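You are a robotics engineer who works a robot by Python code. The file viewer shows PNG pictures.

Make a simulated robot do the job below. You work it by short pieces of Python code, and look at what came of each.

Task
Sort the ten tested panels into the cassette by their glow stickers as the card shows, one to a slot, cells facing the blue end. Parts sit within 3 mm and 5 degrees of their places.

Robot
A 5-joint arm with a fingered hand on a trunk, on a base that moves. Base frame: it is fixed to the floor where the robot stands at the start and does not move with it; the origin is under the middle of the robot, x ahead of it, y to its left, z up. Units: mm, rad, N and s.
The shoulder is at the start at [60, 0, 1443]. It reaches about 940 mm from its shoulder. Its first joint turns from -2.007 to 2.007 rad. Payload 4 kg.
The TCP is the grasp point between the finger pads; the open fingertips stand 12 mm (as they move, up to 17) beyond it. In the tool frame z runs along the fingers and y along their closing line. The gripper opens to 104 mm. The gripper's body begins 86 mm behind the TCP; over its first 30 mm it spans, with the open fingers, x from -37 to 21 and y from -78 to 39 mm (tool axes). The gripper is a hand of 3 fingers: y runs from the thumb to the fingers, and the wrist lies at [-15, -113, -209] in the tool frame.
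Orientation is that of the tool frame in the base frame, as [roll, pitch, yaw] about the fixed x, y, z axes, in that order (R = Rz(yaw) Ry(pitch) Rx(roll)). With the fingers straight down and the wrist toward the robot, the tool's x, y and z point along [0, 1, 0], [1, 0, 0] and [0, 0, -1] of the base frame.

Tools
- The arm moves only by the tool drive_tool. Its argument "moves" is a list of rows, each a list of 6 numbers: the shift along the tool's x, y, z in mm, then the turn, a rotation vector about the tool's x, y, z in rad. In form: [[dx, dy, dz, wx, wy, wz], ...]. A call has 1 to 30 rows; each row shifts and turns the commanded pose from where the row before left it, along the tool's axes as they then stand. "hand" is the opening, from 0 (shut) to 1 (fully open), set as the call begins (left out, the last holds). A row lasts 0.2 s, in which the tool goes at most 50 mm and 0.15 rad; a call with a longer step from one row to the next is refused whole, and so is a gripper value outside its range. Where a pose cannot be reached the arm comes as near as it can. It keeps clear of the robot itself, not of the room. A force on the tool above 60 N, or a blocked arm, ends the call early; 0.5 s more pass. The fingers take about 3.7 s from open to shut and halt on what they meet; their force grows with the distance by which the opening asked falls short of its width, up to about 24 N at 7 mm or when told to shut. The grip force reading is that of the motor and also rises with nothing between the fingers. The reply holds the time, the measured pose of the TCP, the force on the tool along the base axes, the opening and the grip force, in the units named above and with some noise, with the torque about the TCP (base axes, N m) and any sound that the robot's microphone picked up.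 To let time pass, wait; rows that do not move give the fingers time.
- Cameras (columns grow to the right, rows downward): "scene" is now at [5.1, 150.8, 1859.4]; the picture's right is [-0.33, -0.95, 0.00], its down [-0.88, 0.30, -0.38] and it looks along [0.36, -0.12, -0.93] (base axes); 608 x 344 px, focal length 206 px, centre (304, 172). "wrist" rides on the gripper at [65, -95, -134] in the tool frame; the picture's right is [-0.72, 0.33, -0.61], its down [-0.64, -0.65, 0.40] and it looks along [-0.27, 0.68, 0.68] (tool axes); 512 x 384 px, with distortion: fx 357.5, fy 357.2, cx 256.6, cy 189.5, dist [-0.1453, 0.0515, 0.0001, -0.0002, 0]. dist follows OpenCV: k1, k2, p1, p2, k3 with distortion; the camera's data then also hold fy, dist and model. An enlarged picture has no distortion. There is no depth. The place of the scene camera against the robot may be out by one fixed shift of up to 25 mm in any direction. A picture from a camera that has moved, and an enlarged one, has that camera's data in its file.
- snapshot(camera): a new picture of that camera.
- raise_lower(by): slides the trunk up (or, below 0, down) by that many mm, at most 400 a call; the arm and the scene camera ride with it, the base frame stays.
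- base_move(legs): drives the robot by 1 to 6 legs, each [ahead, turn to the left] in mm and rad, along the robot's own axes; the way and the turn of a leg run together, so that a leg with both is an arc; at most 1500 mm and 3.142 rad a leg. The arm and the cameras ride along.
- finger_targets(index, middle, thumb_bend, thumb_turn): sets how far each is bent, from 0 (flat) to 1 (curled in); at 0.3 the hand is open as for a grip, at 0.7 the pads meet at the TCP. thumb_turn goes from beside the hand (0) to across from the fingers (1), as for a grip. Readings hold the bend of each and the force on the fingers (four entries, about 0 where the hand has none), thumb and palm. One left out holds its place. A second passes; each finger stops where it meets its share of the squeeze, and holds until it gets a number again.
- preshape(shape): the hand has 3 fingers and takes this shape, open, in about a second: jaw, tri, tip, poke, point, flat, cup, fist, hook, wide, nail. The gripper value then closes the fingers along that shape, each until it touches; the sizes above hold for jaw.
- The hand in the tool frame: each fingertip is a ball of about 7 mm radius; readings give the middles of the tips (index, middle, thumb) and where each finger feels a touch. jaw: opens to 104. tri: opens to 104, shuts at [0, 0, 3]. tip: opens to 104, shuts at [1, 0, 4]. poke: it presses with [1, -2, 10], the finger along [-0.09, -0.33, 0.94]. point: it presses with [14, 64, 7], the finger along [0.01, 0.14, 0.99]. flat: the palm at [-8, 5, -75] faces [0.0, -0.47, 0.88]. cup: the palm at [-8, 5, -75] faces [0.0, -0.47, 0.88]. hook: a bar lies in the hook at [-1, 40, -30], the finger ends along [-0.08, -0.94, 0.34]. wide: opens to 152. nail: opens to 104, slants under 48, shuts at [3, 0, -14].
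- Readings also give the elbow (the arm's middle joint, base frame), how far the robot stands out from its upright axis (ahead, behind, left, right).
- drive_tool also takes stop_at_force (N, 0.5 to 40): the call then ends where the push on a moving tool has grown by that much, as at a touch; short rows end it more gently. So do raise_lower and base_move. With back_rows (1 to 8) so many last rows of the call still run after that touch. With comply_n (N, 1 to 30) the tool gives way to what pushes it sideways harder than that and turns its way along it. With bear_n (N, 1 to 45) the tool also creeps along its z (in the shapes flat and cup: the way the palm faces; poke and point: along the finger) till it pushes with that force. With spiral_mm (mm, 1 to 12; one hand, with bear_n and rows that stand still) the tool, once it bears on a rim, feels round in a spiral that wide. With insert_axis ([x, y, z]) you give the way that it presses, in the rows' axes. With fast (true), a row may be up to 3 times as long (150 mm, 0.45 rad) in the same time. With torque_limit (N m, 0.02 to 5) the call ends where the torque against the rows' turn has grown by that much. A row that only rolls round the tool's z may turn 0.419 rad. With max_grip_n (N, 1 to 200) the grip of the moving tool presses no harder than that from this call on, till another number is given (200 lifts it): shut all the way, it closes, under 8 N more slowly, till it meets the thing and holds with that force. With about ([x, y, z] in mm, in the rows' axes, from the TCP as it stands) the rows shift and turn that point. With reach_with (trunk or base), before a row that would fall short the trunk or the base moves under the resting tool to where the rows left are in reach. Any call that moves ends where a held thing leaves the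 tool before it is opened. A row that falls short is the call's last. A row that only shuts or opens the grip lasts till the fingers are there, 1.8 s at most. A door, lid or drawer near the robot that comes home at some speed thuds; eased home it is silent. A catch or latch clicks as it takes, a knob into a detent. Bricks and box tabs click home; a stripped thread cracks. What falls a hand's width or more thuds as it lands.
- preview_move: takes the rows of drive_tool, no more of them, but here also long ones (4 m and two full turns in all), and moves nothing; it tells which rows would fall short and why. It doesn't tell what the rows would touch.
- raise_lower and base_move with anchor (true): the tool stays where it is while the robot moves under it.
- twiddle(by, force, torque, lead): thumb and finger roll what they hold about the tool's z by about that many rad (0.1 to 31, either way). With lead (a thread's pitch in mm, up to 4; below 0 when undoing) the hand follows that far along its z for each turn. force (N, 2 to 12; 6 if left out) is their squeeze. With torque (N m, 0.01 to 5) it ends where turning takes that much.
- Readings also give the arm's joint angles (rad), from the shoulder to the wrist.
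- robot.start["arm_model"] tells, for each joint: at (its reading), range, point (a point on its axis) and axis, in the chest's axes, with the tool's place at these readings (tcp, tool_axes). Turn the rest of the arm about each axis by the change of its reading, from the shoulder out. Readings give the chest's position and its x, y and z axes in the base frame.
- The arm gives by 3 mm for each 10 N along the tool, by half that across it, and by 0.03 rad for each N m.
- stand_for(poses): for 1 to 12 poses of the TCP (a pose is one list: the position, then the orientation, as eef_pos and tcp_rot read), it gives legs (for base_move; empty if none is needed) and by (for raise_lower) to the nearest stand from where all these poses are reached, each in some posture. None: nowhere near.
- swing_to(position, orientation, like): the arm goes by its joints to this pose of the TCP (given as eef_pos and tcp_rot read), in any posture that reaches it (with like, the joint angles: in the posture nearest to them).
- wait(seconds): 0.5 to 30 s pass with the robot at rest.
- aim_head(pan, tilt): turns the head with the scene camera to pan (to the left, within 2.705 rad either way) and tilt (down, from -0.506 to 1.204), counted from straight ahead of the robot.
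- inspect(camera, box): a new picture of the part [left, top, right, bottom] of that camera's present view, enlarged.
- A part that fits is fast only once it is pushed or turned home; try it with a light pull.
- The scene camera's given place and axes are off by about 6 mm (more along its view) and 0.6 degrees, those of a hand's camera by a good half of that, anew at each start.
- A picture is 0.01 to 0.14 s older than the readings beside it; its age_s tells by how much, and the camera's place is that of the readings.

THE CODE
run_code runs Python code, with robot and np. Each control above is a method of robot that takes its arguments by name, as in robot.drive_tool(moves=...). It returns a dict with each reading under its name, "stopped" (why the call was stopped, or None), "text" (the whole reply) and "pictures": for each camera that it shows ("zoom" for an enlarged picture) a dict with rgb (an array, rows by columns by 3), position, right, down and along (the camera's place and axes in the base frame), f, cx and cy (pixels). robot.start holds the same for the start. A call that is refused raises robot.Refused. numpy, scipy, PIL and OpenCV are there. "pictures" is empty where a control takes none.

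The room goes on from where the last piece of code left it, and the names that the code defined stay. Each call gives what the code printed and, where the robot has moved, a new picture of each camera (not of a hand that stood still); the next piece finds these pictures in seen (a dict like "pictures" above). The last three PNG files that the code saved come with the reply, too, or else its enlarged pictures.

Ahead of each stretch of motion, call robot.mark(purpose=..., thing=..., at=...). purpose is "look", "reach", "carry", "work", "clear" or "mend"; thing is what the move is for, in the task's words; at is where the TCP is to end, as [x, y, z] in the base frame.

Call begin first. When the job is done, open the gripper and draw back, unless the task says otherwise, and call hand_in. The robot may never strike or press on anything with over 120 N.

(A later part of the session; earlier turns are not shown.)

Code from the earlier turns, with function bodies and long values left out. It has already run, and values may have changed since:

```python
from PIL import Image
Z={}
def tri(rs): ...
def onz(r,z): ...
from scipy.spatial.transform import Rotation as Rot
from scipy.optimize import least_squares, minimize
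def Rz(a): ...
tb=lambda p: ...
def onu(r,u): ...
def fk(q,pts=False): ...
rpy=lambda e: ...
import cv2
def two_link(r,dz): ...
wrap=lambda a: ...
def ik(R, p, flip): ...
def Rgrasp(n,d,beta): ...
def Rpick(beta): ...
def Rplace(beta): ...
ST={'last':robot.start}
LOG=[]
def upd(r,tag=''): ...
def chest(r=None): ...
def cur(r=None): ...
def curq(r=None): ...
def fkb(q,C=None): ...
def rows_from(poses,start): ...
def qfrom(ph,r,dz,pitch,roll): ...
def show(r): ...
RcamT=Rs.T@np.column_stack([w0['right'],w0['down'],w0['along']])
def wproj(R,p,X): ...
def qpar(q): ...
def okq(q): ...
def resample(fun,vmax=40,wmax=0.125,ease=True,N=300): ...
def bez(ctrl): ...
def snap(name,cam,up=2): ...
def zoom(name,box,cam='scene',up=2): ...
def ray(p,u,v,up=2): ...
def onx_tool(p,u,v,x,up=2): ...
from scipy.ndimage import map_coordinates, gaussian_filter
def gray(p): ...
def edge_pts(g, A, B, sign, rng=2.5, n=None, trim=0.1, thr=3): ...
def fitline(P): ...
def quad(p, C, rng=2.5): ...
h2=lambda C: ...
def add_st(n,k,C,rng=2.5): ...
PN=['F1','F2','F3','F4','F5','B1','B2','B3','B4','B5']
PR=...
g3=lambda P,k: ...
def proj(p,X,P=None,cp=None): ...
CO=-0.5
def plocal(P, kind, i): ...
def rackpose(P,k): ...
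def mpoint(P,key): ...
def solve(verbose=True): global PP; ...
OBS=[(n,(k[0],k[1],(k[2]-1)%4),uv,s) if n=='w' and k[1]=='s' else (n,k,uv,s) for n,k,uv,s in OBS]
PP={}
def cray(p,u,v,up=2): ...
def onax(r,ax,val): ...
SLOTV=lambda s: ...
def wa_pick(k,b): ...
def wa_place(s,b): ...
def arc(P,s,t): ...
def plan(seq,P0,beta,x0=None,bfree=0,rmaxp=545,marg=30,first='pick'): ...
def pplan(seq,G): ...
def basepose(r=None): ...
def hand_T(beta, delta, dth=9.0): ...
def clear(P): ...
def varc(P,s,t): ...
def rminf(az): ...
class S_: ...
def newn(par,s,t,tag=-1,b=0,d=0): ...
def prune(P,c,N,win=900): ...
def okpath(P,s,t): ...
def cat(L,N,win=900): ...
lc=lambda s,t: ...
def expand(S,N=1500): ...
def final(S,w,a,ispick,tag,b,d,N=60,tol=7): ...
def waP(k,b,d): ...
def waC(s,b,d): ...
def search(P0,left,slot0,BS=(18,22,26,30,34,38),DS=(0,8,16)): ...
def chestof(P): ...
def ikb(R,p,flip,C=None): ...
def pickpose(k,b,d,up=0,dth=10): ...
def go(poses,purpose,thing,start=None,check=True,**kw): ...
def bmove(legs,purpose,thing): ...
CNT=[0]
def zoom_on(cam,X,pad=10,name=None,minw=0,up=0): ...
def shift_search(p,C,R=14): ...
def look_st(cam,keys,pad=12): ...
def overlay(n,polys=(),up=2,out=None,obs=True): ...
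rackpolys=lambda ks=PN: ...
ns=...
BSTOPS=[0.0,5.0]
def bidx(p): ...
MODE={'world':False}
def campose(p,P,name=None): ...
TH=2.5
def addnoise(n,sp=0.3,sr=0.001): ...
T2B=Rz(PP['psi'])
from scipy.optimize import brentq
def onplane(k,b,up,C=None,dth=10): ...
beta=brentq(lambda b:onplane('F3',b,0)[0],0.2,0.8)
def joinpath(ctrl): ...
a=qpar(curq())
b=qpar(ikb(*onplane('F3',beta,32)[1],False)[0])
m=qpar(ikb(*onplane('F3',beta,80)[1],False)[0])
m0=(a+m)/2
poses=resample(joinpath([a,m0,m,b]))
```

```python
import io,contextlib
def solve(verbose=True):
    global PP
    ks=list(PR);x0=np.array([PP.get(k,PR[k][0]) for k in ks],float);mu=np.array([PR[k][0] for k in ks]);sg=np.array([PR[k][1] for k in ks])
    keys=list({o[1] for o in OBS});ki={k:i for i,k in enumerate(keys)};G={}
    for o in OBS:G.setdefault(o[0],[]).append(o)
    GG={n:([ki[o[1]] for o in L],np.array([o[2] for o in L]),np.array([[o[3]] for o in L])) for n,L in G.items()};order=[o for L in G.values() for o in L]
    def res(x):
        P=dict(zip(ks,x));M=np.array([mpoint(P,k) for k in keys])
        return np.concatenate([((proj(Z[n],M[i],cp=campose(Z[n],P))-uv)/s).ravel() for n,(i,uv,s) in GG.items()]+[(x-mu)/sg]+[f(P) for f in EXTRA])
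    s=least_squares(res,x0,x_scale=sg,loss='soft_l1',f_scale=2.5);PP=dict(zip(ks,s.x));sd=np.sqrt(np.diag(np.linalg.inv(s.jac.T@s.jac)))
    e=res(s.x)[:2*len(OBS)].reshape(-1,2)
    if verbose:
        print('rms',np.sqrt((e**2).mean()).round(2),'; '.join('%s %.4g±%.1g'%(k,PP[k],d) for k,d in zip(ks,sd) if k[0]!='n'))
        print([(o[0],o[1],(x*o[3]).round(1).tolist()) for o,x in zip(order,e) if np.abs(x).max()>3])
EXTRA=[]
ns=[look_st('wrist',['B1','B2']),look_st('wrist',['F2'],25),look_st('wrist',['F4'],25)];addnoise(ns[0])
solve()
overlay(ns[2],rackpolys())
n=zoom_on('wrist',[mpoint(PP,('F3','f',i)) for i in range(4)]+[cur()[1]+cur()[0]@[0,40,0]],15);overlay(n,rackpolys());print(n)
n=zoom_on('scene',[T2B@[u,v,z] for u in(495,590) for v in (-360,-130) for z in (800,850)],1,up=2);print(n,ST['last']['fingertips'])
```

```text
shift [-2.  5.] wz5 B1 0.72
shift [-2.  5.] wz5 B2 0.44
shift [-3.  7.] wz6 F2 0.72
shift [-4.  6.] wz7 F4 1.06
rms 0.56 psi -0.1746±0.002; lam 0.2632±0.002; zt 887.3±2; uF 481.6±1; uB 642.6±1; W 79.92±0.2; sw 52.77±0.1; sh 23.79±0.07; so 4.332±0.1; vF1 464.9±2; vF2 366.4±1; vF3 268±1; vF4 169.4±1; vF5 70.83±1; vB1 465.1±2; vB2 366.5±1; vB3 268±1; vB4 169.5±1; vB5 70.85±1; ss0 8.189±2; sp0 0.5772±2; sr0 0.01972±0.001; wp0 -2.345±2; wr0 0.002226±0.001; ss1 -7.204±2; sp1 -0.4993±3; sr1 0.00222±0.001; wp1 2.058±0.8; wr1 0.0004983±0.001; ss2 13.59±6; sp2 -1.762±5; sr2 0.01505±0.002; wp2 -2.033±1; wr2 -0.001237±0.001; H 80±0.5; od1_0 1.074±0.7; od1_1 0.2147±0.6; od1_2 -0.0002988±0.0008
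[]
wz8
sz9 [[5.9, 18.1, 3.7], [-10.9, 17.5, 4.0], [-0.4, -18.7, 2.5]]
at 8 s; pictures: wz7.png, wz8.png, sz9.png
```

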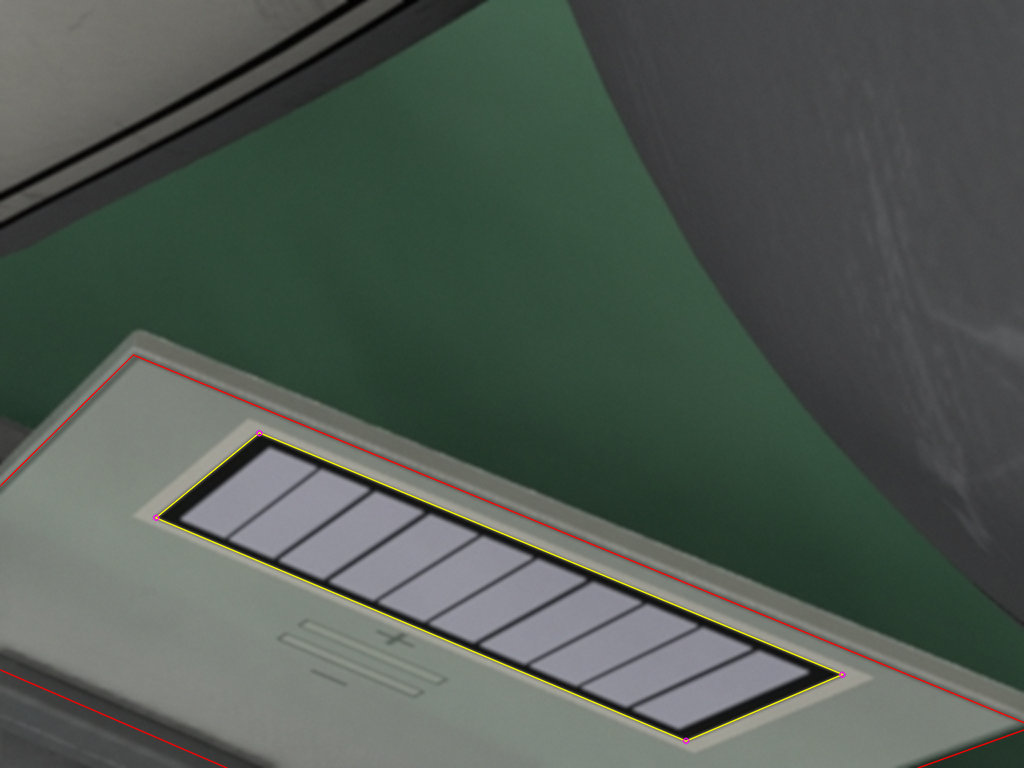

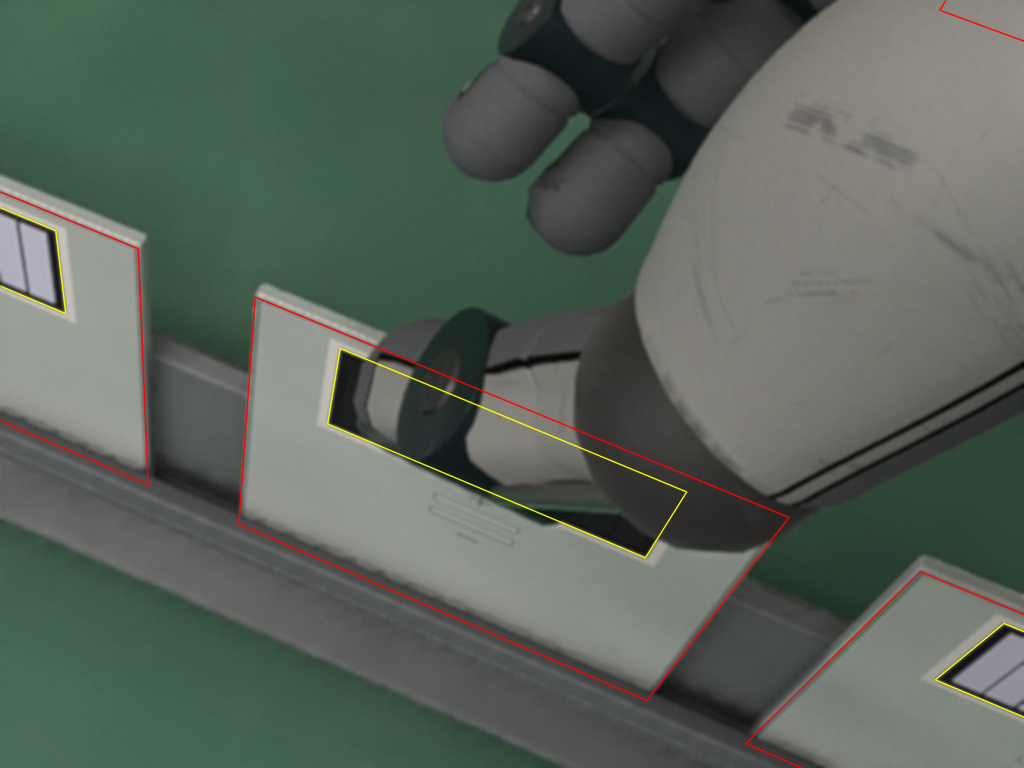

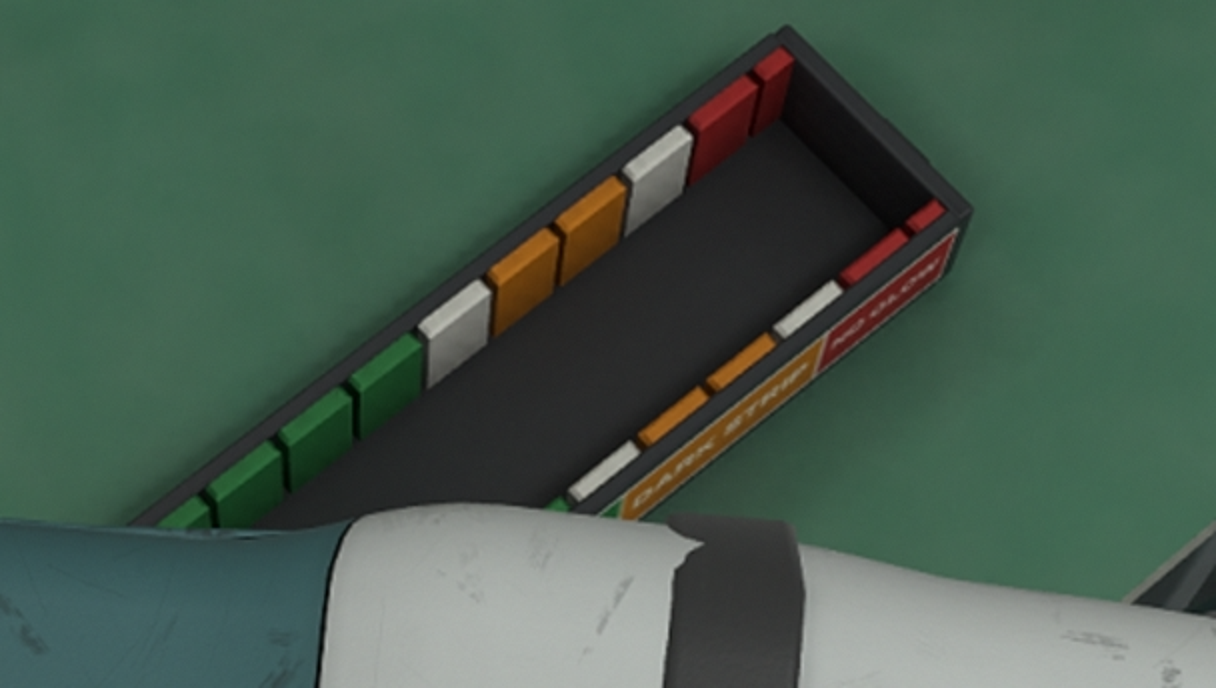

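```python
_mp=mpoint
def cassT(P): return Rz(P['cpsi']),Rz(P['psi'])@np.array([P['cu'],P['cv'],P['cz']])
def mpoint(P,key):
    if key[0]=='fix': return np.array(key[1])
    if key[0]=='C':
        R,t=cassT(P);kind=key[1]
        if kind=='slot': x=[key[3]*P['cmid'],(5.5-key[2])*P['cp'],P['cdz']]
        elif kind=='out': x=[key[2]*P['cow'],-P['col'],{0:0,1:P['ch']}[key[3]]*-1]
        elif kind=='rib': x=[key[3]*P[key[4]],(5-key[2])*P['cp'],0]
        return R@np.array(x,float)+t
    return _mp(P,key)
for n,uvs,sg in [('wz8',[(492,131),(580,203)],2.5),('w1h',[(357,306),(438,370)],2.2),('w2',[(612,265),(657,306)],1.2)]:
    R,t=cur(Z[n]['rd'])
    for i,uv in enumerate(uvs):
        X=t+R@np.array(Z[n]['rd']['fingertips'][i]);print(n,proj(Z[n],X)-h2(uv));OBS.append((n,('fix',tuple(X)),h2(uv),sg))
PR.update(cpsi=(-0.175,0.05),cu=(540,20),cv=(-200,20),cz=(848,20),cmid=(38,5),cp=(30,2),cdz=(-0.3,0.5),cow=(46,5),col=(158,10),ch=(49,5),cwi=(41,3),cri=(36,3))
for s,(n,uv) in enumerate([('c1',(431,488)),('c1',(564,467)),('c1',(696,446)),('c1',(829,426)),('c1',(960,405)),('c2',(352,511)),('c2',(483,491)),('c2',(614,471)),('c2',(744,451)),('c2',(873,431))]):OBS.append((n,('C','slot',s+1,-1),h2(uv),1.2))
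for s,(n,uv) in enumerate([('c1',(360,194)),('c1',(490,174)),('c1',(620,155)),('c1',(749,135)),('c1',(878,116)),('c2',(267,224)),('c2',(394,205)),('c2',(521,185)),('c2',(648,166)),('c2',(775,147))]):OBS.append((n,('C','slot',s+1,1),h2(uv),1.2))
for s,uv in zip(range(5,11),[(569,499),(639,445),(707,391),(775,337),(841,283),(908,230)]):OBS.append(('sz9',('C','slot',s,-1),h2(uv),1.0))
for s,uv in zip(range(2,11),[(204,498),(276,444),(346,390),(416,337),(485,284),(554,231),(621,180),(688,128),(754,77)]):OBS.append(('sz9',('C','slot',s,1),h2(uv),1.0))
for n,k,uv in [('c2',(-1,0),(984,446)),('c2',(1,0),(862,105)),('c2',(-1,1),(917,553)),('sz9',(-1,0),(973,208)),('sz9',(1,0),(789,25)),('sz9',(-1,1),(951,271))]:OBS.append((n,('C','out')+k,h2(uv),1.2))
for k,uv in [((8,1,'cwi'),(580,164)),((8,1,'cri'),(585,185)),((8,-1,'cri'),(677,451)),((8,-1,'cwi'),(682,471))]:OBS.append(('c2',('C','rib')+k,h2(uv),1.2))
solve()
```

```text
wz8 [ 0.835 10.068]
wz8 [-0.944 12.936]
w1h [-2.128  4.663]
w1h [-3.592  4.657]
w2 [0.883 0.793]
w2 [-0.827  0.082]
rms 0.54 psi -0.175±0.001; lam 0.2635±0.002; zt 887.3±0.6; uF 479.2±0.6; uB 639.5±0.8; W 79.76±0.2; sw 52.53±0.08; sh 23.68±0.05; so 4.313±0.1; vF1 463.5±0.7; vF2 365.5±0.7; vF3 267.5±0.6; vF4 169.4±0.6; vF5 71.26±0.7; vB1 463.7±0.7; vB2 365.6±0.7; vB3 267.5±0.7; vB4 169.4±0.7; vB5 71.29±0.7; ss0 9.918±1; sp0 0.968±2; sr0 0.01963±0.001; wp0 -2.717±0.4; wr0 0.00196±0.0009; ss1 -7.179±2; sp1 0.9855±2; sr1 0.002451±0.001; wp1 3.083±0.4; wr1 0.0007751±0.0009; ss2 9.095±5; sp2 -2.467±5; sr2 0.0154±0.001; wp2 -1.626±0.6; wr2 -0.000695±0.001; H 80±0.5; od1_0 -0.187±0.5; od1_1 -0.07218±0.5; od1_2 -9.941e-05±0.0007; cpsi -0.1753±0.002; cu 537.5±2; cv -200.5±2; cz 855.1±4; cmid 37.66±0.2; cp 29.81±0.1; cdz -0.008358±0.4; cow 45.42±0.4; col 157.3±0.7; ch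 49.19±1; cwi 40.5±0.5; cri 35.24±0.4
[]
at 8 s; pictures: none, as the robot has not moved
```

```python
T2B=Rz(PP['psi']);lam=PP['lam']
beta=brentq(lambda b:onplane('F3',b,0)[0],0.2,0.8);print(np.degrees(beta))
poses=[onplane('F3',beta,u)[1] for u in (24,12,4,0)]
r=go(poses,'reach','NO GLOW panel, front rack')
r=upd(robot.drive_tool(moves=[[0]*6],hand=0,max_grip_n=15),'grip');show(r)
n=zoom_on('wrist',[mpoint(PP,('F3','f',i)) for i in range(4)],20);overlay(n,rackpolys());print(n)
```

```text
30.075285810230834
rows 4 stopped None err [1.1 2.6 1.1] [-0.02  0.28 -0.03] F [-0.6  0.3 -0.5] open 22.3 
{'stopped': None, 'clock': 10.7, 'eef_pos': [519.3, 180.9, 880.9], 'tcp_rot': [-2.838, -0.504, 1.246], 'force': [0.6, 0.2, -0.5], 'torque': [-0.03, -0.01, 0.02], 'opening': 0.9, 'gripper_force': 15.0, 'finger forces': [6.9, 5.9, 0.0, 0.0, 12.5, 0.0], 'fingertips': [[5.2, 5.2, 3.6], [-11.1, 5.0, 3.4], [-0.2, -7.1, 1.6]], 'joint angles': [-1.134, 1.513, 0.0, 1.96, 0.0, -0.934, 1.026], 'robot x, y, heading': [171.6, -47.3, -0.521], 'chest position': [169.3, -44.5, 1443.3]} hd -29.93
wz10
at 11 s; pictures: scene, wrist, wz10.png
```

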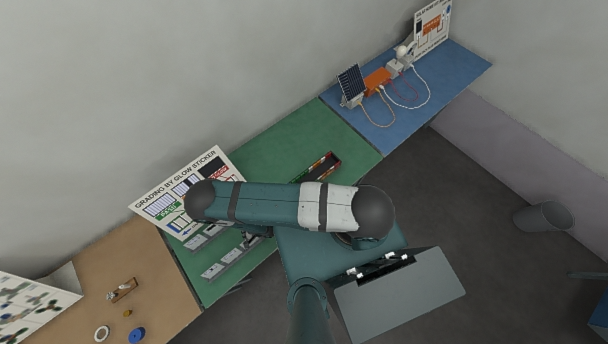

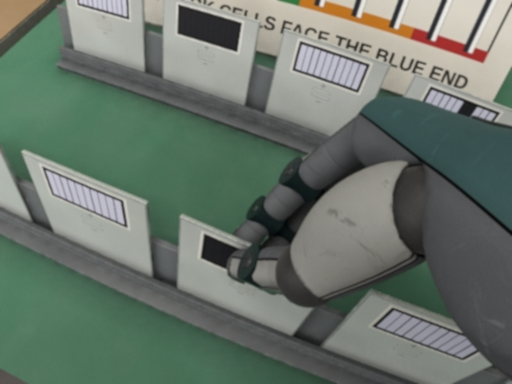

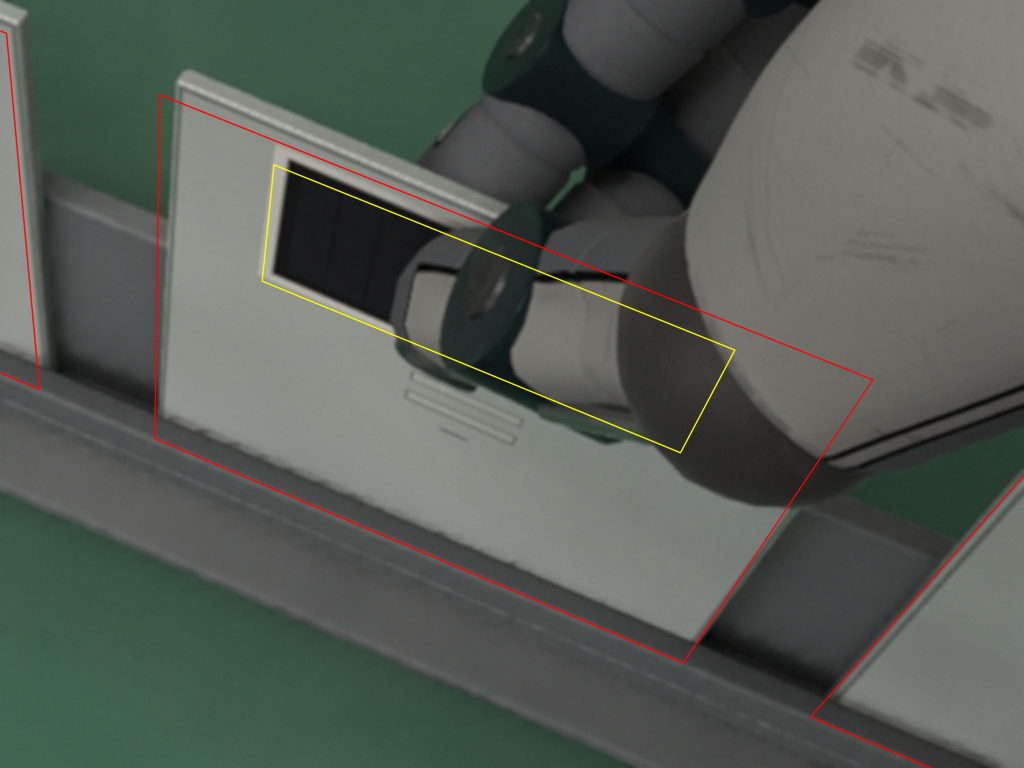

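```python
ns=[look_st('wrist',['B2','B3']),look_st('wrist',['F2'],40),look_st('wrist',['F4'],40)]
for n in ('w','w1z','wz1','wz5',ns[0]):addnoise(n,0.8,0.002)
solve()
for n in ('w','w1z','wz1','wz5',ns[0]):
    p=Z[n];k='nw_%.1f'%p['rd']['clock'];print(n,'noise',g3(PP,k+'p').round(2),g3(PP,k+'r').round(4)*1000)
    for R,t in (cur(p['rd']),fkb(curq(p['rd']),chest(p['rd']))):
        print('    ',(R.T@(p['position']-t)).round(1),(Rot.from_matrix(R.T@p['R']@RcamT.T).as_rotvec()*1000).round(1))
for tag,r in LOG[-3:]: print(r['eef_pos'],r['tcp_rot'],r['joint angles'],r['chest position'],fkb(curq(r),chest(r))[1])
print(ST['cmd'][1],Rot.from_matrix(ST['cmd'][0]).as_euler('xyz'))
```

```text
shift [ 4. -2.] wz11 B2 0.56
shift [ 4. -2.] wz11 B3 0.5
shift [ 5. -3.] wz12 F2 0.51
shift [ 7. -3.] wz13 F4 1.41
rms 0.51 psi -0.1753±0.002; lam 0.2628±0.001; zt 887.5±0.6; uF 478.8±0.7; uB 639±0.9; W 79.74±0.2; sw 52.48±0.09; sh 23.67±0.05; so 4.319±0.1; vF1 463.4±0.9; vF2 365.5±0.8; vF3 267.5±0.8; vF4 169.5±0.8; vF5 71.37±0.9; vB1 463.6±0.9; vB2 365.5±0.8; vB3 267.5±0.8; vB4 169.5±0.9; vB5 71.43±0.9; ss0 9.517±1; sp0 0.07527±2; sr0 0.01938±0.0009; wp0 -2.703±0.6; wr0 0.002014±0.001; ss1 -7.707±2; sp1 0.6983±2; sr1 0.002742±0.001; wp1 3.138±0.6; wr1 0.0004887±0.001; ss2 9.028±5; sp2 -2.183±5; sr2 0.01566±0.002; wp2 -1.584±0.7; wr2 -0.000283±0.002; H 80±0.5; od1_0 -0.6339±0.7; od1_1 0.1928±0.7; od1_2 -0.0002161±0.0008; cpsi -0.1757±0.002; cu 536.9±2; cv -200.2±2; cz 855.5±4; cmid 37.62±0.2; cp 29.79±0.1; cdz -0.01061±0.4; cow 45.39±0.4; col 157.2±0.7; ch 49.15±1; cwi 40.47±0.5; cri 35.21±0.4
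[]
w noise [-0.33  0.44  0.35] [-0.7  0.8 -0.2]
     [  64.6  -96.4 -134.8] [ 0. -0. -0.]
     [  63.8  -95.3 -135.5] [ 2.   2.4 -1.5]
w1z noise [-0.5   0.02  0.51] [-0.1 -0.2 -1.2]
     [  65.   -94.6 -134.6] [ 1.7 -1.3 -1.6]
     [  66.3  -94.3 -133.9] [ 1.6 -0.7  0.5]
wz1 noise [-0.5   0.09 -1.08] [-1.  -0.3  1.1]
     [  67.2  -94.8 -135. ] [2.8 2.2 2.5]
     [  66.5  -94.5 -134.5] [2.7 0.3 0.5]
wz5 noise [ 0.5  -0.48  0.75] [-1.1 -0.6  0.1]
     [  65.3  -95.4 -133.2] [0.4 2.  1.1]
     [  65.6  -94.4 -133.3] [ 2.3  0.9 -1.7]
wz11 noise [-0.49  0.4  -0.44] [1.5 0.1 0.3]
     [  64.2  -94.8 -135.4] [ 1.6 -0.2  0.1]
     [  65.1  -94.  -134.8] [ 2.1 -2.2  0.5]
[530.3, 186.6, 912.8] [-2.839, -0.504, 1.249] [-1.131, 1.412, 0.0, 2.025, 0.0, -0.897, 1.023] [169.2, -44.5, 1443.3] [529.311 186.377 912.782]
[519.1, 181.0, 880.9] [-2.834, -0.504, 1.243] [-1.134, 1.513, 0.0, 1.96, 0.0, -0.932, 1.026] [169.3, -44.5, 1443.3] [518.153 180.029 880.873]
[519.3, 180.9, 880.9] [-2.838, -0.504, 1.246] [-1.134, 1.513, 0.0, 1.96, 0.0, -0.934, 1.026] [169.3, -44.5, 1443.3] [518.528 180.241 881.158]
[517.536 178.637 879.814] [-2.839 -0.505  1.246]
at 11 s; pictures: 191_zoom.png, 193_zoom.png, 195_zoom.png
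```

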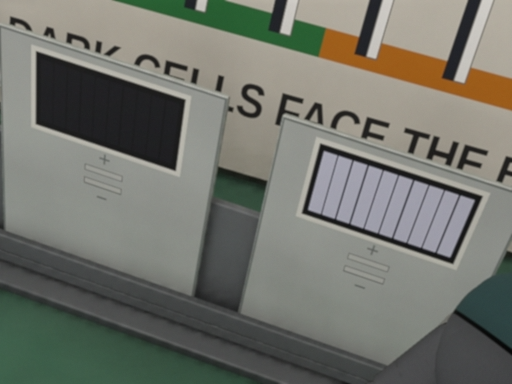

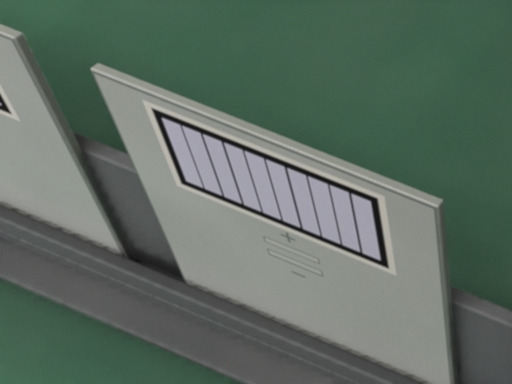

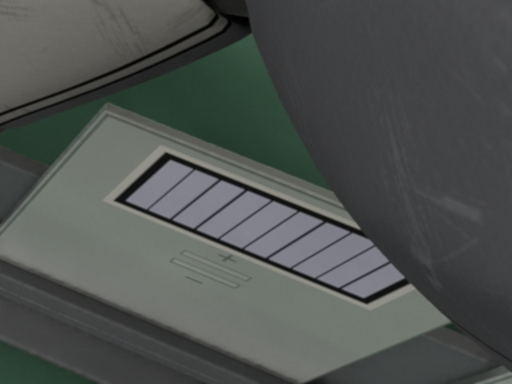

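```python
RcamT=Rot.from_rotvec([0.0017,0.0003,0.0]).as_matrix()@Rot.from_matrix(RcamT).as_matrix();pcamT=np.array([65.2,-94.9,-134.4])
def avgpose(L,w=None):
    w=np.ones(len(L)) if w is None else np.array(w,float)
    return Rot.from_matrix([x[0] for x in L]).mean(w).as_matrix(),np.average([x[1] for x in L],0,w)
def best(): return avgpose([cur(),fkb(curq())],[2,1])
def cmdest():
    if ST.get('cmd') is None: return best()
    return avgpose([ST['cmd'],best()],[1,1])
def liftpath(start,h=100,out=0):
    R,p=start;Rc,pc=chest();ph=-curq()[0];e=Rc@np.array([np.cos(ph),np.sin(ph),0]);fw=T2B[:,0]
    d=np.array([0,0,np.cos(lam)])+e*np.sin(lam)/(e@fw)
    f=bez([p,p+d*28,p+d*28+[0,0,h*0.4],p+d*28+[0,0,h-27]+e*out]);return lambda t:(R,f(t))
ST['cmd']=best()
f=liftpath(ST['cmd'],100);poses=[f(t) for t in (0.04,0.13,0.28,0.5,0.75,0.92,1)]
r=go(poses,'carry','NO GLOW panel');show(r)
Rh,th=hand_T(beta,0,10);HP=(Rh.T,-Rh.T@th)
def heldpose(T=None):
    R,p=T or best();return R@HP[0],p+R@HP[1]
def ppolys(T): return [([T[0]@plocal(PP,kind,i)+T[1] for i in range(4)],col) for kind,col in (('f',(255,0,0)),('s',(255,255,0)))]
n=zoom_on('wrist',ppolys(heldpose())[0][0],14);overlay(n,ppolys(heldpose()));print(n)
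```

```text
rows 7 stopped None err [-1.5 -0.9 -0.2] [-0.05 -0.04 -0.13] F [ 0.3  0.1 -0.7] open 0.8 
{'stopped': None, 'clock': 12.5, 'eef_pos': [525.9, 186.0, 980.8], 'tcp_rot': [-2.839, -0.504, 1.244], 'force': [0.3, 0.0, -0.7], 'torque': [0.03, 0.02, 0.02], 'opening': 0.8, 'gripper_force': 15.2, 'finger forces': [7.5, 5.4, 0.0, 0.0, 12.9, 0.0], 'fingertips': [[5.5, 5.0, 3.4], [-10.5, 4.6, 3.8], [1.4, -7.1, 2.3]], 'joint angles': [-1.133, 1.204, 0.0, 2.213, 0.0, -0.876, 1.025], 'robot x, y, heading': [171.6, -47.3, -0.521], 'chest position': [169.2, -44.5, 1443.3]} hd -29.93
wz14
at 13 s; pictures: scene, wrist, wz14.png
```

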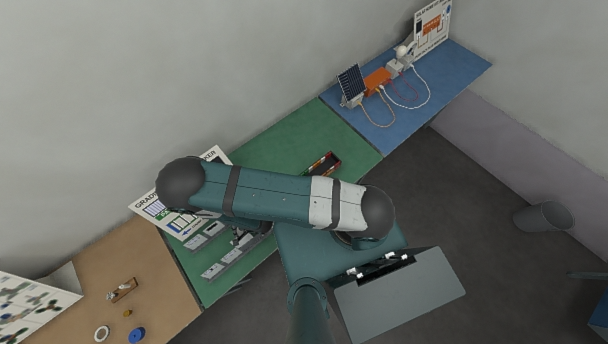

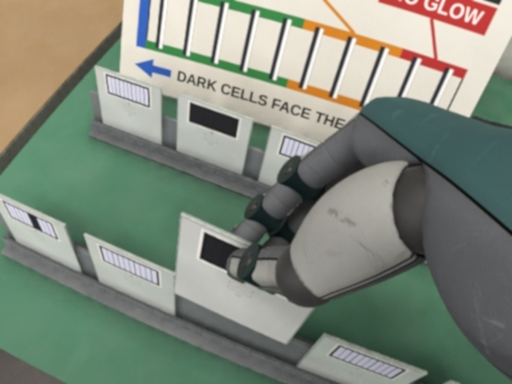

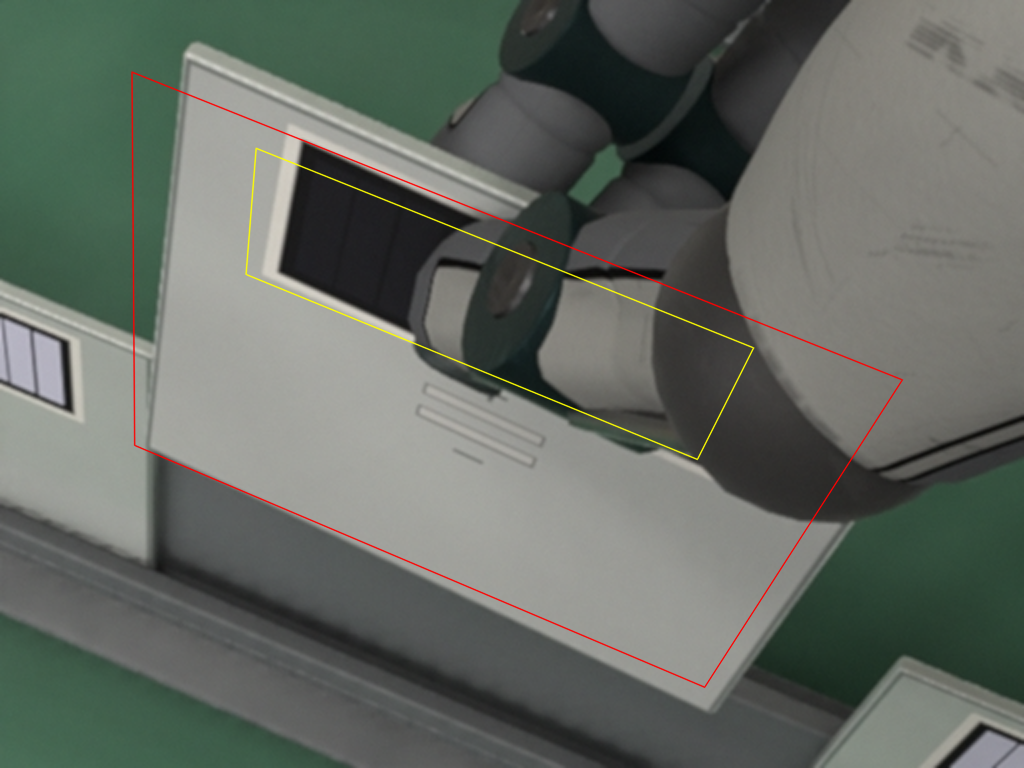

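```python
def norm_uv(p,U): U=np.array(U,float);return np.stack([(U[...,0]-p['cx']-CO)/p['f'],(U[...,1]-p['cy']-CO)/p['f']],-1)
THUMB=norm_uv(Z['wz14'],h2([(400,320),(410,255),(445,215),(495,200),(545,180),(575,190),(600,200),(715,195),(750,100),(830,0),(1500,-200),(1500,350),(1024,470),(925,500),(855,535),(785,530),(712,500),(685,465),(635,465),(495,408),(432,385),(405,355)]))
FING=norm_uv(Z['wz14'],h2([(420,150),(445,100),(490,70),(495,20),(560,-80),(900,-330),(1500,-200),(830,0),(715,215),(560,215)]))
from matplotlib.path import Path as MPath
def inpoly(poly,U): 
    c=np.float32(poly*1000);return np.array([cv2.pointPolygonTest(c,(float(x*1000),float(y*1000)),False)>=0 for x,y in U])
def cproj(p,X): return np.stack([p['cx']+CO+p['f']*X[...,0]/X[...,2],p['cy']+CO+p['f']*X[...,1]/X[...,2]],-1)
def rgbf(p):
    if 'c' not in p:p['c']=[gaussian_filter(p['rgb'][...,i].astype(float),0.7) for i in range(3)]
    return p['c']
def measure(p,U,Tn,Nn,sign,rng,thr=6):
    # returns offset along Nn and ok; sign +1 brighter along Nn
    s=np.arange(-rng-1,rng+1.01,0.5)
    XY=U[:,None,None]+s[None,:,None,None]*Nn[:,None,None]+np.array([-2,-1,0,1,2.])[None,None,:,None]*Tn[:,None,None]
    pr=np.stack([map_coordinates(c,[XY[...,1],XY[...,0]],order=1,mode='nearest').mean(2) for c in rgbf(p)],-1)
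    d=pr[:,2:]-pr[:,:-2];m=np.linalg.norm(d,axis=2);m=np.where(sign[:,None]*d.sum(2)>=0,m,0);ss=s[1:-1]
    i=np.argmax(m*np.exp(-0.35*(ss/rng)**2),1);ok=(i>0)&(i<len(ss)-1);i=np.clip(i,1,len(ss)-2);j=np.arange(len(U))
    a,b,c=m[j,i-1],m[j,i],m[j,i+1];den=a-2*b+c;o=np.clip(np.where(den<0,0.5*(a-c)/np.minimum(den,-1e-9),0),-1,1)*0.5
    return ss[i]+o,ok&(b>thr)
def sample_edges(E,step=1.5):
    X=[];D=[];O=[];S=[];I=[]
    for j,(A,B,out,sg) in enumerate(E):
        A=np.array(A,float);B=np.array(B,float);L=np.linalg.norm(B-A);n=max(2,int(L/step))
        for f in np.linspace(min(0.25,1.5/L),1-min(0.25,1.5/L),n):X.append(A+(B-A)*f);D.append((B-A)/L);O.append(out);S.append(sg);I.append(j)
    return np.array(X),np.array(D),np.array(O,float),np.array(S),np.array(I)
def find_edges(p,T,SE,rng,masks=(),thr=6):
    X,D,O,S,I=SE;f=lambda Y:cproj(p,Y@T[0].T+T[1]);U=f(X);Tn=f(X+D*0.1)-U;Tn/=np.linalg.norm(Tn,axis=1)[:,None]
    Nn=np.c_[Tn[:,1],-Tn[:,0]];Nn*=np.sign(((f(X+O*0.1)-U)*Nn).sum(1))[:,None]
    h,w=p['rgb'].shape[:2];k=(U[:,0]>4)&(U[:,0]<w-5)&(U[:,1]>4)&(U[:,1]<h-5)
    for m in masks:k&=~inpoly(m,norm_uv(p,U))
    o,ok=measure(p,U,Tn,Nn,S,rng,thr);k&=ok
    return np.where(k)[0],(U+o[:,None]*Nn)[k],Nn[k]
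def pert(T,x,c=np.zeros(3)):
    Q=Rot.from_rotvec(x[3:]).as_matrix();return T[0]@Q,T[1]+T[0]@(x[:3]+c-Q@c)
def fit_pose(ps,T0,SE,rngs,masks=(),sig=(5,5,5,.1,.1,.1),c=np.zeros(3),thr=6,Tinit=None,extra=None):
    x=np.zeros(6);sig=np.array(sig)
    for it,rng in enumerate(rngs):
        T=pert(T0,x,c) if it or Tinit is None else Tinit
        M=[(p,)+find_edges(p,T,SE,rng,masks,thr) for p in ps]
        def res(x):
            T=pert(T0,x,c);return np.concatenate([((cproj(p,SE[0][i]@T[0].T+T[1])-U)*N).sum(1) for p,i,U,N in M]+[x/sig]+([extra(T)] if extra else []))
        s=least_squares(res,x,x_scale=sig,loss='cauchy',f_scale=max(0.5,rng/5));x=s.x
    n=sum(len(m[1]) for m in M);e=res(x)[:n]
    return pert(T0,x,c),dict(M=M,e=e,n=n,mad=np.median(np.abs(e)),sd=np.sqrt(np.diag(np.linalg.inv(s.jac.T@s.jac))),x=x)
EB=dict(l=0,r=0,t=0,b=0)
def panel_edges():
    w=PP['sw']/2;a=PP['so'];b=a+PP['sh'];l=40-EB['l'];r=-40+EB['r'];H=80-EB['b']
    return [((w,0,a),(-w,0,a),(0,0,-1),1),((w,0,b),(-w,0,b),(0,0,1),1),((w,0,a),(w,0,b),(1,0,0),1),((-w,0,a),(-w,0,b),(-1,0,0),1),
            ((l,0,0),(l,0,H),(1,0,0),-1),((r,0,0),(r,0,H),(-1,0,0),-1),((l,TH-EB['t'],0),(r,TH-EB['t'],0),(0,1,-1),-1),((l,0,H),(r,0,H),(0,0,1),-1)]
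mul=lambda A,B:(A[0]@B[0],A[0]@B[1]+A[1]);inv=lambda A:(A[0].T,-A[0].T@A[1])
def camT(): return RcamT@Rot.from_rotvec(g3(PP,'wr')).as_matrix(),pcamT+RcamT@g3(PP,'wp')
# edge bias on resting panels
SE=sample_edges(panel_edges())
for n,k in [('wz12','F2'),('wz13','F4'),('wz6','F2'),('wz7','F4'),('wz2','F4'),('wz8','F3'),('wz11','B2'),('wz1','B4'),('wz1','B5'),('w1z','F3')]:
    p=Z[n];T=mul(inv(campose(p,PP)),rackpose(PP,k));i,U,N=find_edges(p,T,SE,4,[THUMB] if n!='wz2' else []);f=lambda Y:cproj(p,Y@T[0].T+T[1])
    O=SE[2][i].copy();O[SE[4][i]==6]=[0,1,0]
    e=((U-f(SE[0][i]))*N).sum(1)/((f(SE[0][i]+O)-f(SE[0][i]))*N).sum(1)
    print(n,k,'camx %.0f'%inv(T)[1][0],[round(float(np.median(e[SE[4][i]==j])),2) if (SE[4][i]==j).sum()>4 else None for j in range(7)])
```

```text
Traceback (most recent call last):
  File "code34", line 5, in <module>
    from matplotlib.path import Path as MPath
ModuleNotFoundError: No module named 'matplotlib'
at 13 s; pictures: none, as the robot has not moved
```

```python
def inpoly(poly,U): 
    c=np.float32(poly*1000);return np.array([cv2.pointPolygonTest(c,(float(x*1000),float(y*1000)),False)>=0 for x,y in U])
def cproj(p,X): return np.stack([p['cx']+CO+p['f']*X[...,0]/X[...,2],p['cy']+CO+p['f']*X[...,1]/X[...,2]],-1)
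def rgbf(p):
    if 'c' not in p:p['c']=[gaussian_filter(p['rgb'][...,i].astype(float),0.7) for i in range(3)]
    return p['c']
def measure(p,U,Tn,Nn,sign,rng,thr=6):
    s=np.arange(-rng-1,rng+1.01,0.5)
    XY=U[:,None,None]+s[None,:,None,None]*Nn[:,None,None]+np.array([-2,-1,0,1,2.])[None,None,:,None]*Tn[:,None,None]
    pr=np.stack([map_coordinates(c,[XY[...,1],XY[...,0]],order=1,mode='nearest').mean(2) for c in rgbf(p)],-1)
    d=pr[:,2:]-pr[:,:-2];m=np.linalg.norm(d,axis=2);m=np.where(sign[:,None]*d.sum(2)>=0,m,0);ss=s[1:-1]
    i=np.argmax(m*np.exp(-0.35*(ss/rng)**2),1);ok=(i>0)&(i<len(ss)-1);i=np.clip(i,1,len(ss)-2);j=np.arange(len(U))
    a,b,c=m[j,i-1],m[j,i],m[j,i+1];den=a-2*b+c;o=np.clip(np.where(den<0,0.5*(a-c)/np.minimum(den,-1e-9),0),-1,1)*0.5
    return ss[i]+o,ok&(b>thr)
def sample_edges(E,step=1.5):
    X=[];D=[];O=[];S=[];I=[]
    for j,(A,B,out,sg) in enumerate(E):
        A=np.array(A,float);B=np.array(B,float);L=np.linalg.norm(B-A);n=max(2,int(L/step))
        for f in np.linspace(min(0.25,1.5/L),1-min(0.25,1.5/L),n):X.append(A+(B-A)*f);D.append((B-A)/L);O.append(out);S.append(sg);I.append(j)
    return np.array(X),np.array(D),np.array(O,float),np.array(S),np.array(I)
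def find_edges(p,T,SE,rng,masks=(),thr=6):
    X,D,O,S,I=SE;f=lambda Y:cproj(p,Y@T[0].T+T[1]);U=f(X);Tn=f(X+D*0.1)-U;Tn/=np.linalg.norm(Tn,axis=1)[:,None]
    Nn=np.c_[Tn[:,1],-Tn[:,0]];Nn*=np.sign(((f(X+O*0.1)-U)*Nn).sum(1))[:,None]
    h,w=p['rgb'].shape[:2];k=(U[:,0]>4)&(U[:,0]<w-5)&(U[:,1]>4)&(U[:,1]<h-5)
    for m in masks:k&=~inpoly(m,norm_uv(p,U))
    o,ok=measure(p,U,Tn,Nn,S,rng,thr);k&=ok
    return np.where(k)[0],(U+o[:,None]*Nn)[k],Nn[k]
def pert(T,x,c=np.zeros(3)):
    Q=Rot.from_rotvec(x[3:]).as_matrix();return T[0]@Q,T[1]+T[0]@(x[:3]+c-Q@c)
def fit_pose(ps,T0,SE,rngs,masks=(),sig=(5,5,5,.1,.1,.1),c=np.zeros(3),thr=6,Tinit=None,extra=None):
    x=np.zeros(6);sig=np.array(sig)
    for it,rng in enumerate(rngs):
        T=pert(T0,x,c) if it or Tinit is None else Tinit
        M=[(p,)+find_edges(p,T,SE,rng,masks,thr) for p in ps]
        def res(x):
            T=pert(T0,x,c);return np.concatenate([((cproj(p,SE[0][i]@T[0].T+T[1])-U)*N).sum(1) for p,i,U,N in M]+[x/sig]+([extra(T)] if extra else []))
        s=least_squares(res,x,x_scale=sig,loss='cauchy',f_scale=max(0.5,rng/5));x=s.x
    n=sum(len(m[1]) for m in M);e=res(x)[:n]
    return pert(T0,x,c),dict(M=M,e=e,n=n,mad=np.median(np.abs(e)),sd=np.sqrt(np.diag(np.linalg.pinv(s.jac.T@s.jac))),x=x)
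EB=dict(l=0,r=0,t=0,b=0)
def panel_edges():
    w=PP['sw']/2;a=PP['so'];b=a+PP['sh'];l=40-EB['l'];r=-40+EB['r'];H=80-EB['b']
    return [((w,0,a),(-w,0,a),(0,0,-1),1),((w,0,b),(-w,0,b),(0,0,1),1),((w,0,a),(w,0,b),(1,0,0),1),((-w,0,a),(-w,0,b),(-1,0,0),1),
            ((l,0,0),(l,0,H),(1,0,0),-1),((r,0,0),(r,0,H),(-1,0,0),-1),((l,TH-EB['t'],0),(r,TH-EB['t'],0),(0,1,-1),-1),((l,0,H),(r,0,H),(0,0,1),-1)]
mul=lambda A,B:(A[0]@B[0],A[0]@B[1]+A[1]);inv=lambda A:(A[0].T,-A[0].T@A[1])
def camT(): return RcamT@Rot.from_rotvec(g3(PP,'wr')).as_matrix(),pcamT+RcamT@g3(PP,'wp')
SE=sample_edges(panel_edges())
for n,k in [('wz12','F2'),('wz13','F4'),('wz6','F2'),('wz7','F4'),('wz2','F4'),('wz11','B2'),('wz1','B4'),('wz1','B5'),('w1z','F3')]:
    p=Z[n];T=mul(inv(campose(p,PP)),rackpose(PP,k));i,U,N=find_edges(p,T,SE,4,[THUMB] if n!='wz2' else []);f=lambda Y:cproj(p,Y@T[0].T+T[1])
    O=SE[2][i].copy();O[SE[4][i]==6]=[0,1,0]
    e=((U-f(SE[0][i]))*N).sum(1)/((f(SE[0][i]+O)-f(SE[0][i]))*N).sum(1)
    print(n,k,'cam',inv(T)[1].round(),[round(float(np.median(e[SE[4][i]==j])),2) if (SE[4][i]==j).sum()>4 else None for j in range(7)])
T,info=fit_pose([Z['wz14']],mul(inv(camT()),HP),SE,(35,20,10,5,3,3),[THUMB]);print(info['n'],info['mad'],info['x'],info['sd'])
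i=info['M'][0][1];print([round(float(np.median(info['e'][SE[4][i]==j])),2) if (SE[4][i]==j).sum()>4 else None for j in range(8)])
HP=mul(camT(),T);print([inv(HP)[0]@t+inv(HP)[1] for t in ST['last']['fingertips']])
def cover(p,items,out,up=2,pts=()):
    im=cv2.resize(p['rgb'],None,fx=up,fy=up,interpolation=cv2.INTER_CUBIC);Tt=lambda U:np.int32(np.round(((np.array(U)+0.5)*up-0.5)*16))
    for T,E,col in items:
        for e in E: cv2.polylines(im,[Tt(cproj(p,np.array(e[:2],float)@T[0].T+T[1]))],False,col,1,cv2.LINE_AA,4)
    for U in pts: cv2.circle(im,tuple(map(int,Tt(U))),20,(255,0,255),-1,cv2.LINE_AA,4)
    Image.fromarray(im).save(out+'.png')
cover(Z['wz14'],[(T,panel_edges(),(255,0,0))],'o1',pts=info['M'][0][2])
```

```text
wz12 F2 cam [-107.  -97. -141.] [-0.04, -0.03, -0.0, -0.02, -1.03, -0.82, 0.09]
wz13 F4 cam [  89.  -97. -141.] [-0.01, -0.04, 0.0, -0.01, 0.41, -1.15, 0.15]
wz6 F2 cam [ -99.  -96. -175.] [-0.01, -0.03, 0.0, 0.02, -1.05, -0.81, 0.1]
wz7 F4 cam [  97.  -96. -175.] [-0.04, -0.02, 0.0, 0.01, 0.43, -0.82, 0.17]
wz2 F4 cam [ -39.  -63. -221.] [0.02, 0.04, 0.04, 0.03, -1.02, 0.03, 0.15]
wz11 B2 cam [-107. -251. -100.] [0.02, 0.01, -0.02, -0.04, None, -0.83, 0.13]
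wz1 B4 cam [ -39. -217. -179.] [-0.04, -0.04, -0.05, -0.02, -0.11, -0.54, 0.23]
wz1 B5 cam [  60. -217. -179.] [-0.04, -0.04, -0.06, -0.06, 0.34, -0.78, 0.2]
w1z F3 cam [   9. -342. -146.] [-0.11, -0.15, -0.1, -0.24, -0.45, -0.57, 0.89]
198 0.1481180232439761 [-2.485 -1.258 -0.468  0.033  0.031  0.028] [0.103 0.14  0.188 0.001 0.002 0.002]
[0.29, -0.97, -0.27, None, 0.43, -0.01, -0.2, 0.03]
[array([7.409, 7.563, 8.04 ]), array([-6.49 ,  7.818, 15.982]), array([ 2.933, -4.376,  9.405])]
at 13 s; pictures: o1.png
```

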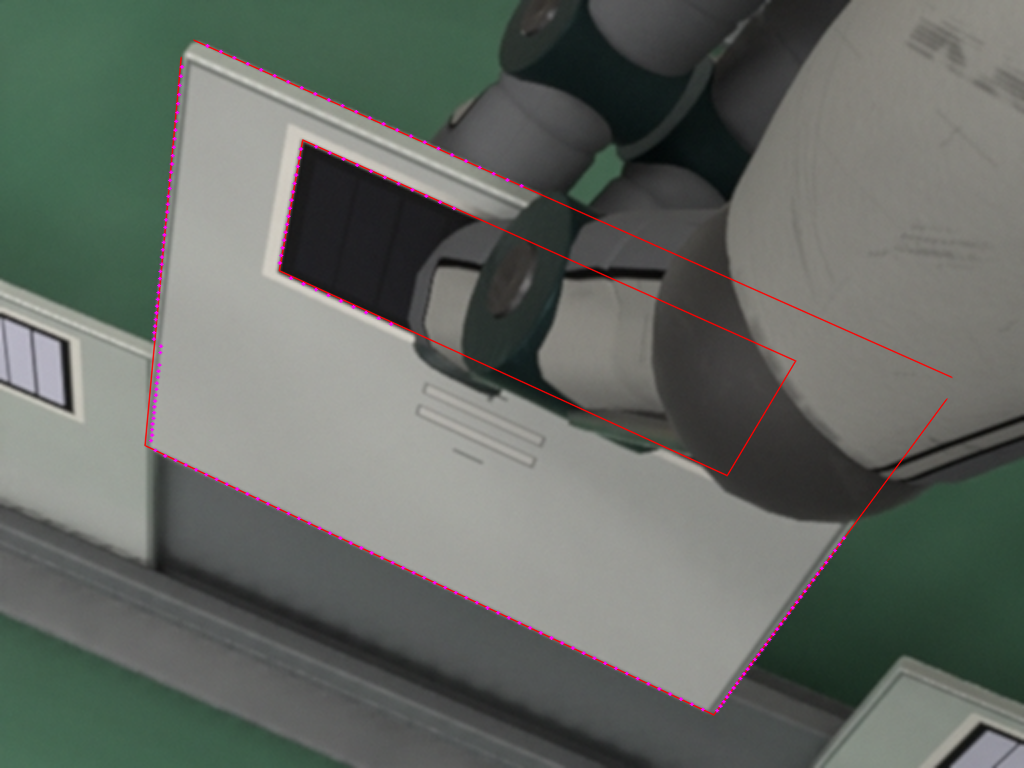

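```python
def rectify(p,T,x0=44,x1=-44,z0=-6,z1=86,res=6):
    xs=x0-np.arange(int((x0-x1)*res))/res;zs=z0+np.arange(int((z1-z0)*res))/res;X,Zz=np.meshgrid(xs,zs)
    U=cproj(p,np.stack([X,0*X,Zz],-1)@T[0].T+T[1]).astype(np.float32)
    return cv2.remap(p['rgb'],U[...,0],U[...,1],cv2.INTER_CUBIC)
ims=[rectify(Z[n],mul(inv(campose(Z[n],PP)),rackpose(PP,k))) for n,k in [('wz12','F2'),('w','F1'),('wz11','B2')]]+[rectify(Z['wz14'],T)]
for im in ims:
    for x in (40,0,-40): im[::6,int((44-x)*6)]=(255,0,0)
    for z in (0,40,80): im[int((z+6)*6),::6]=(255,0,0)
Image.fromarray(np.vstack([np.hstack(ims[:2]),np.hstack(ims[2:])])).save('o1.png')
n=zoom_on('scene',ppolys(heldpose())[0][0],3,minw=50);overlay(n,ppolys(heldpose()));print(n)
H_=heldpose();n=zoom_on('wrist',[H_[0]@x+H_[1] for x in [(10,0,35),(10,0,82),(-42,0,82),(-42,0,40)]],3,up=2);print(n)
```

```text
sz15
wz16
at 13 s; pictures: o1.png, sz15.png, wz16.png
```

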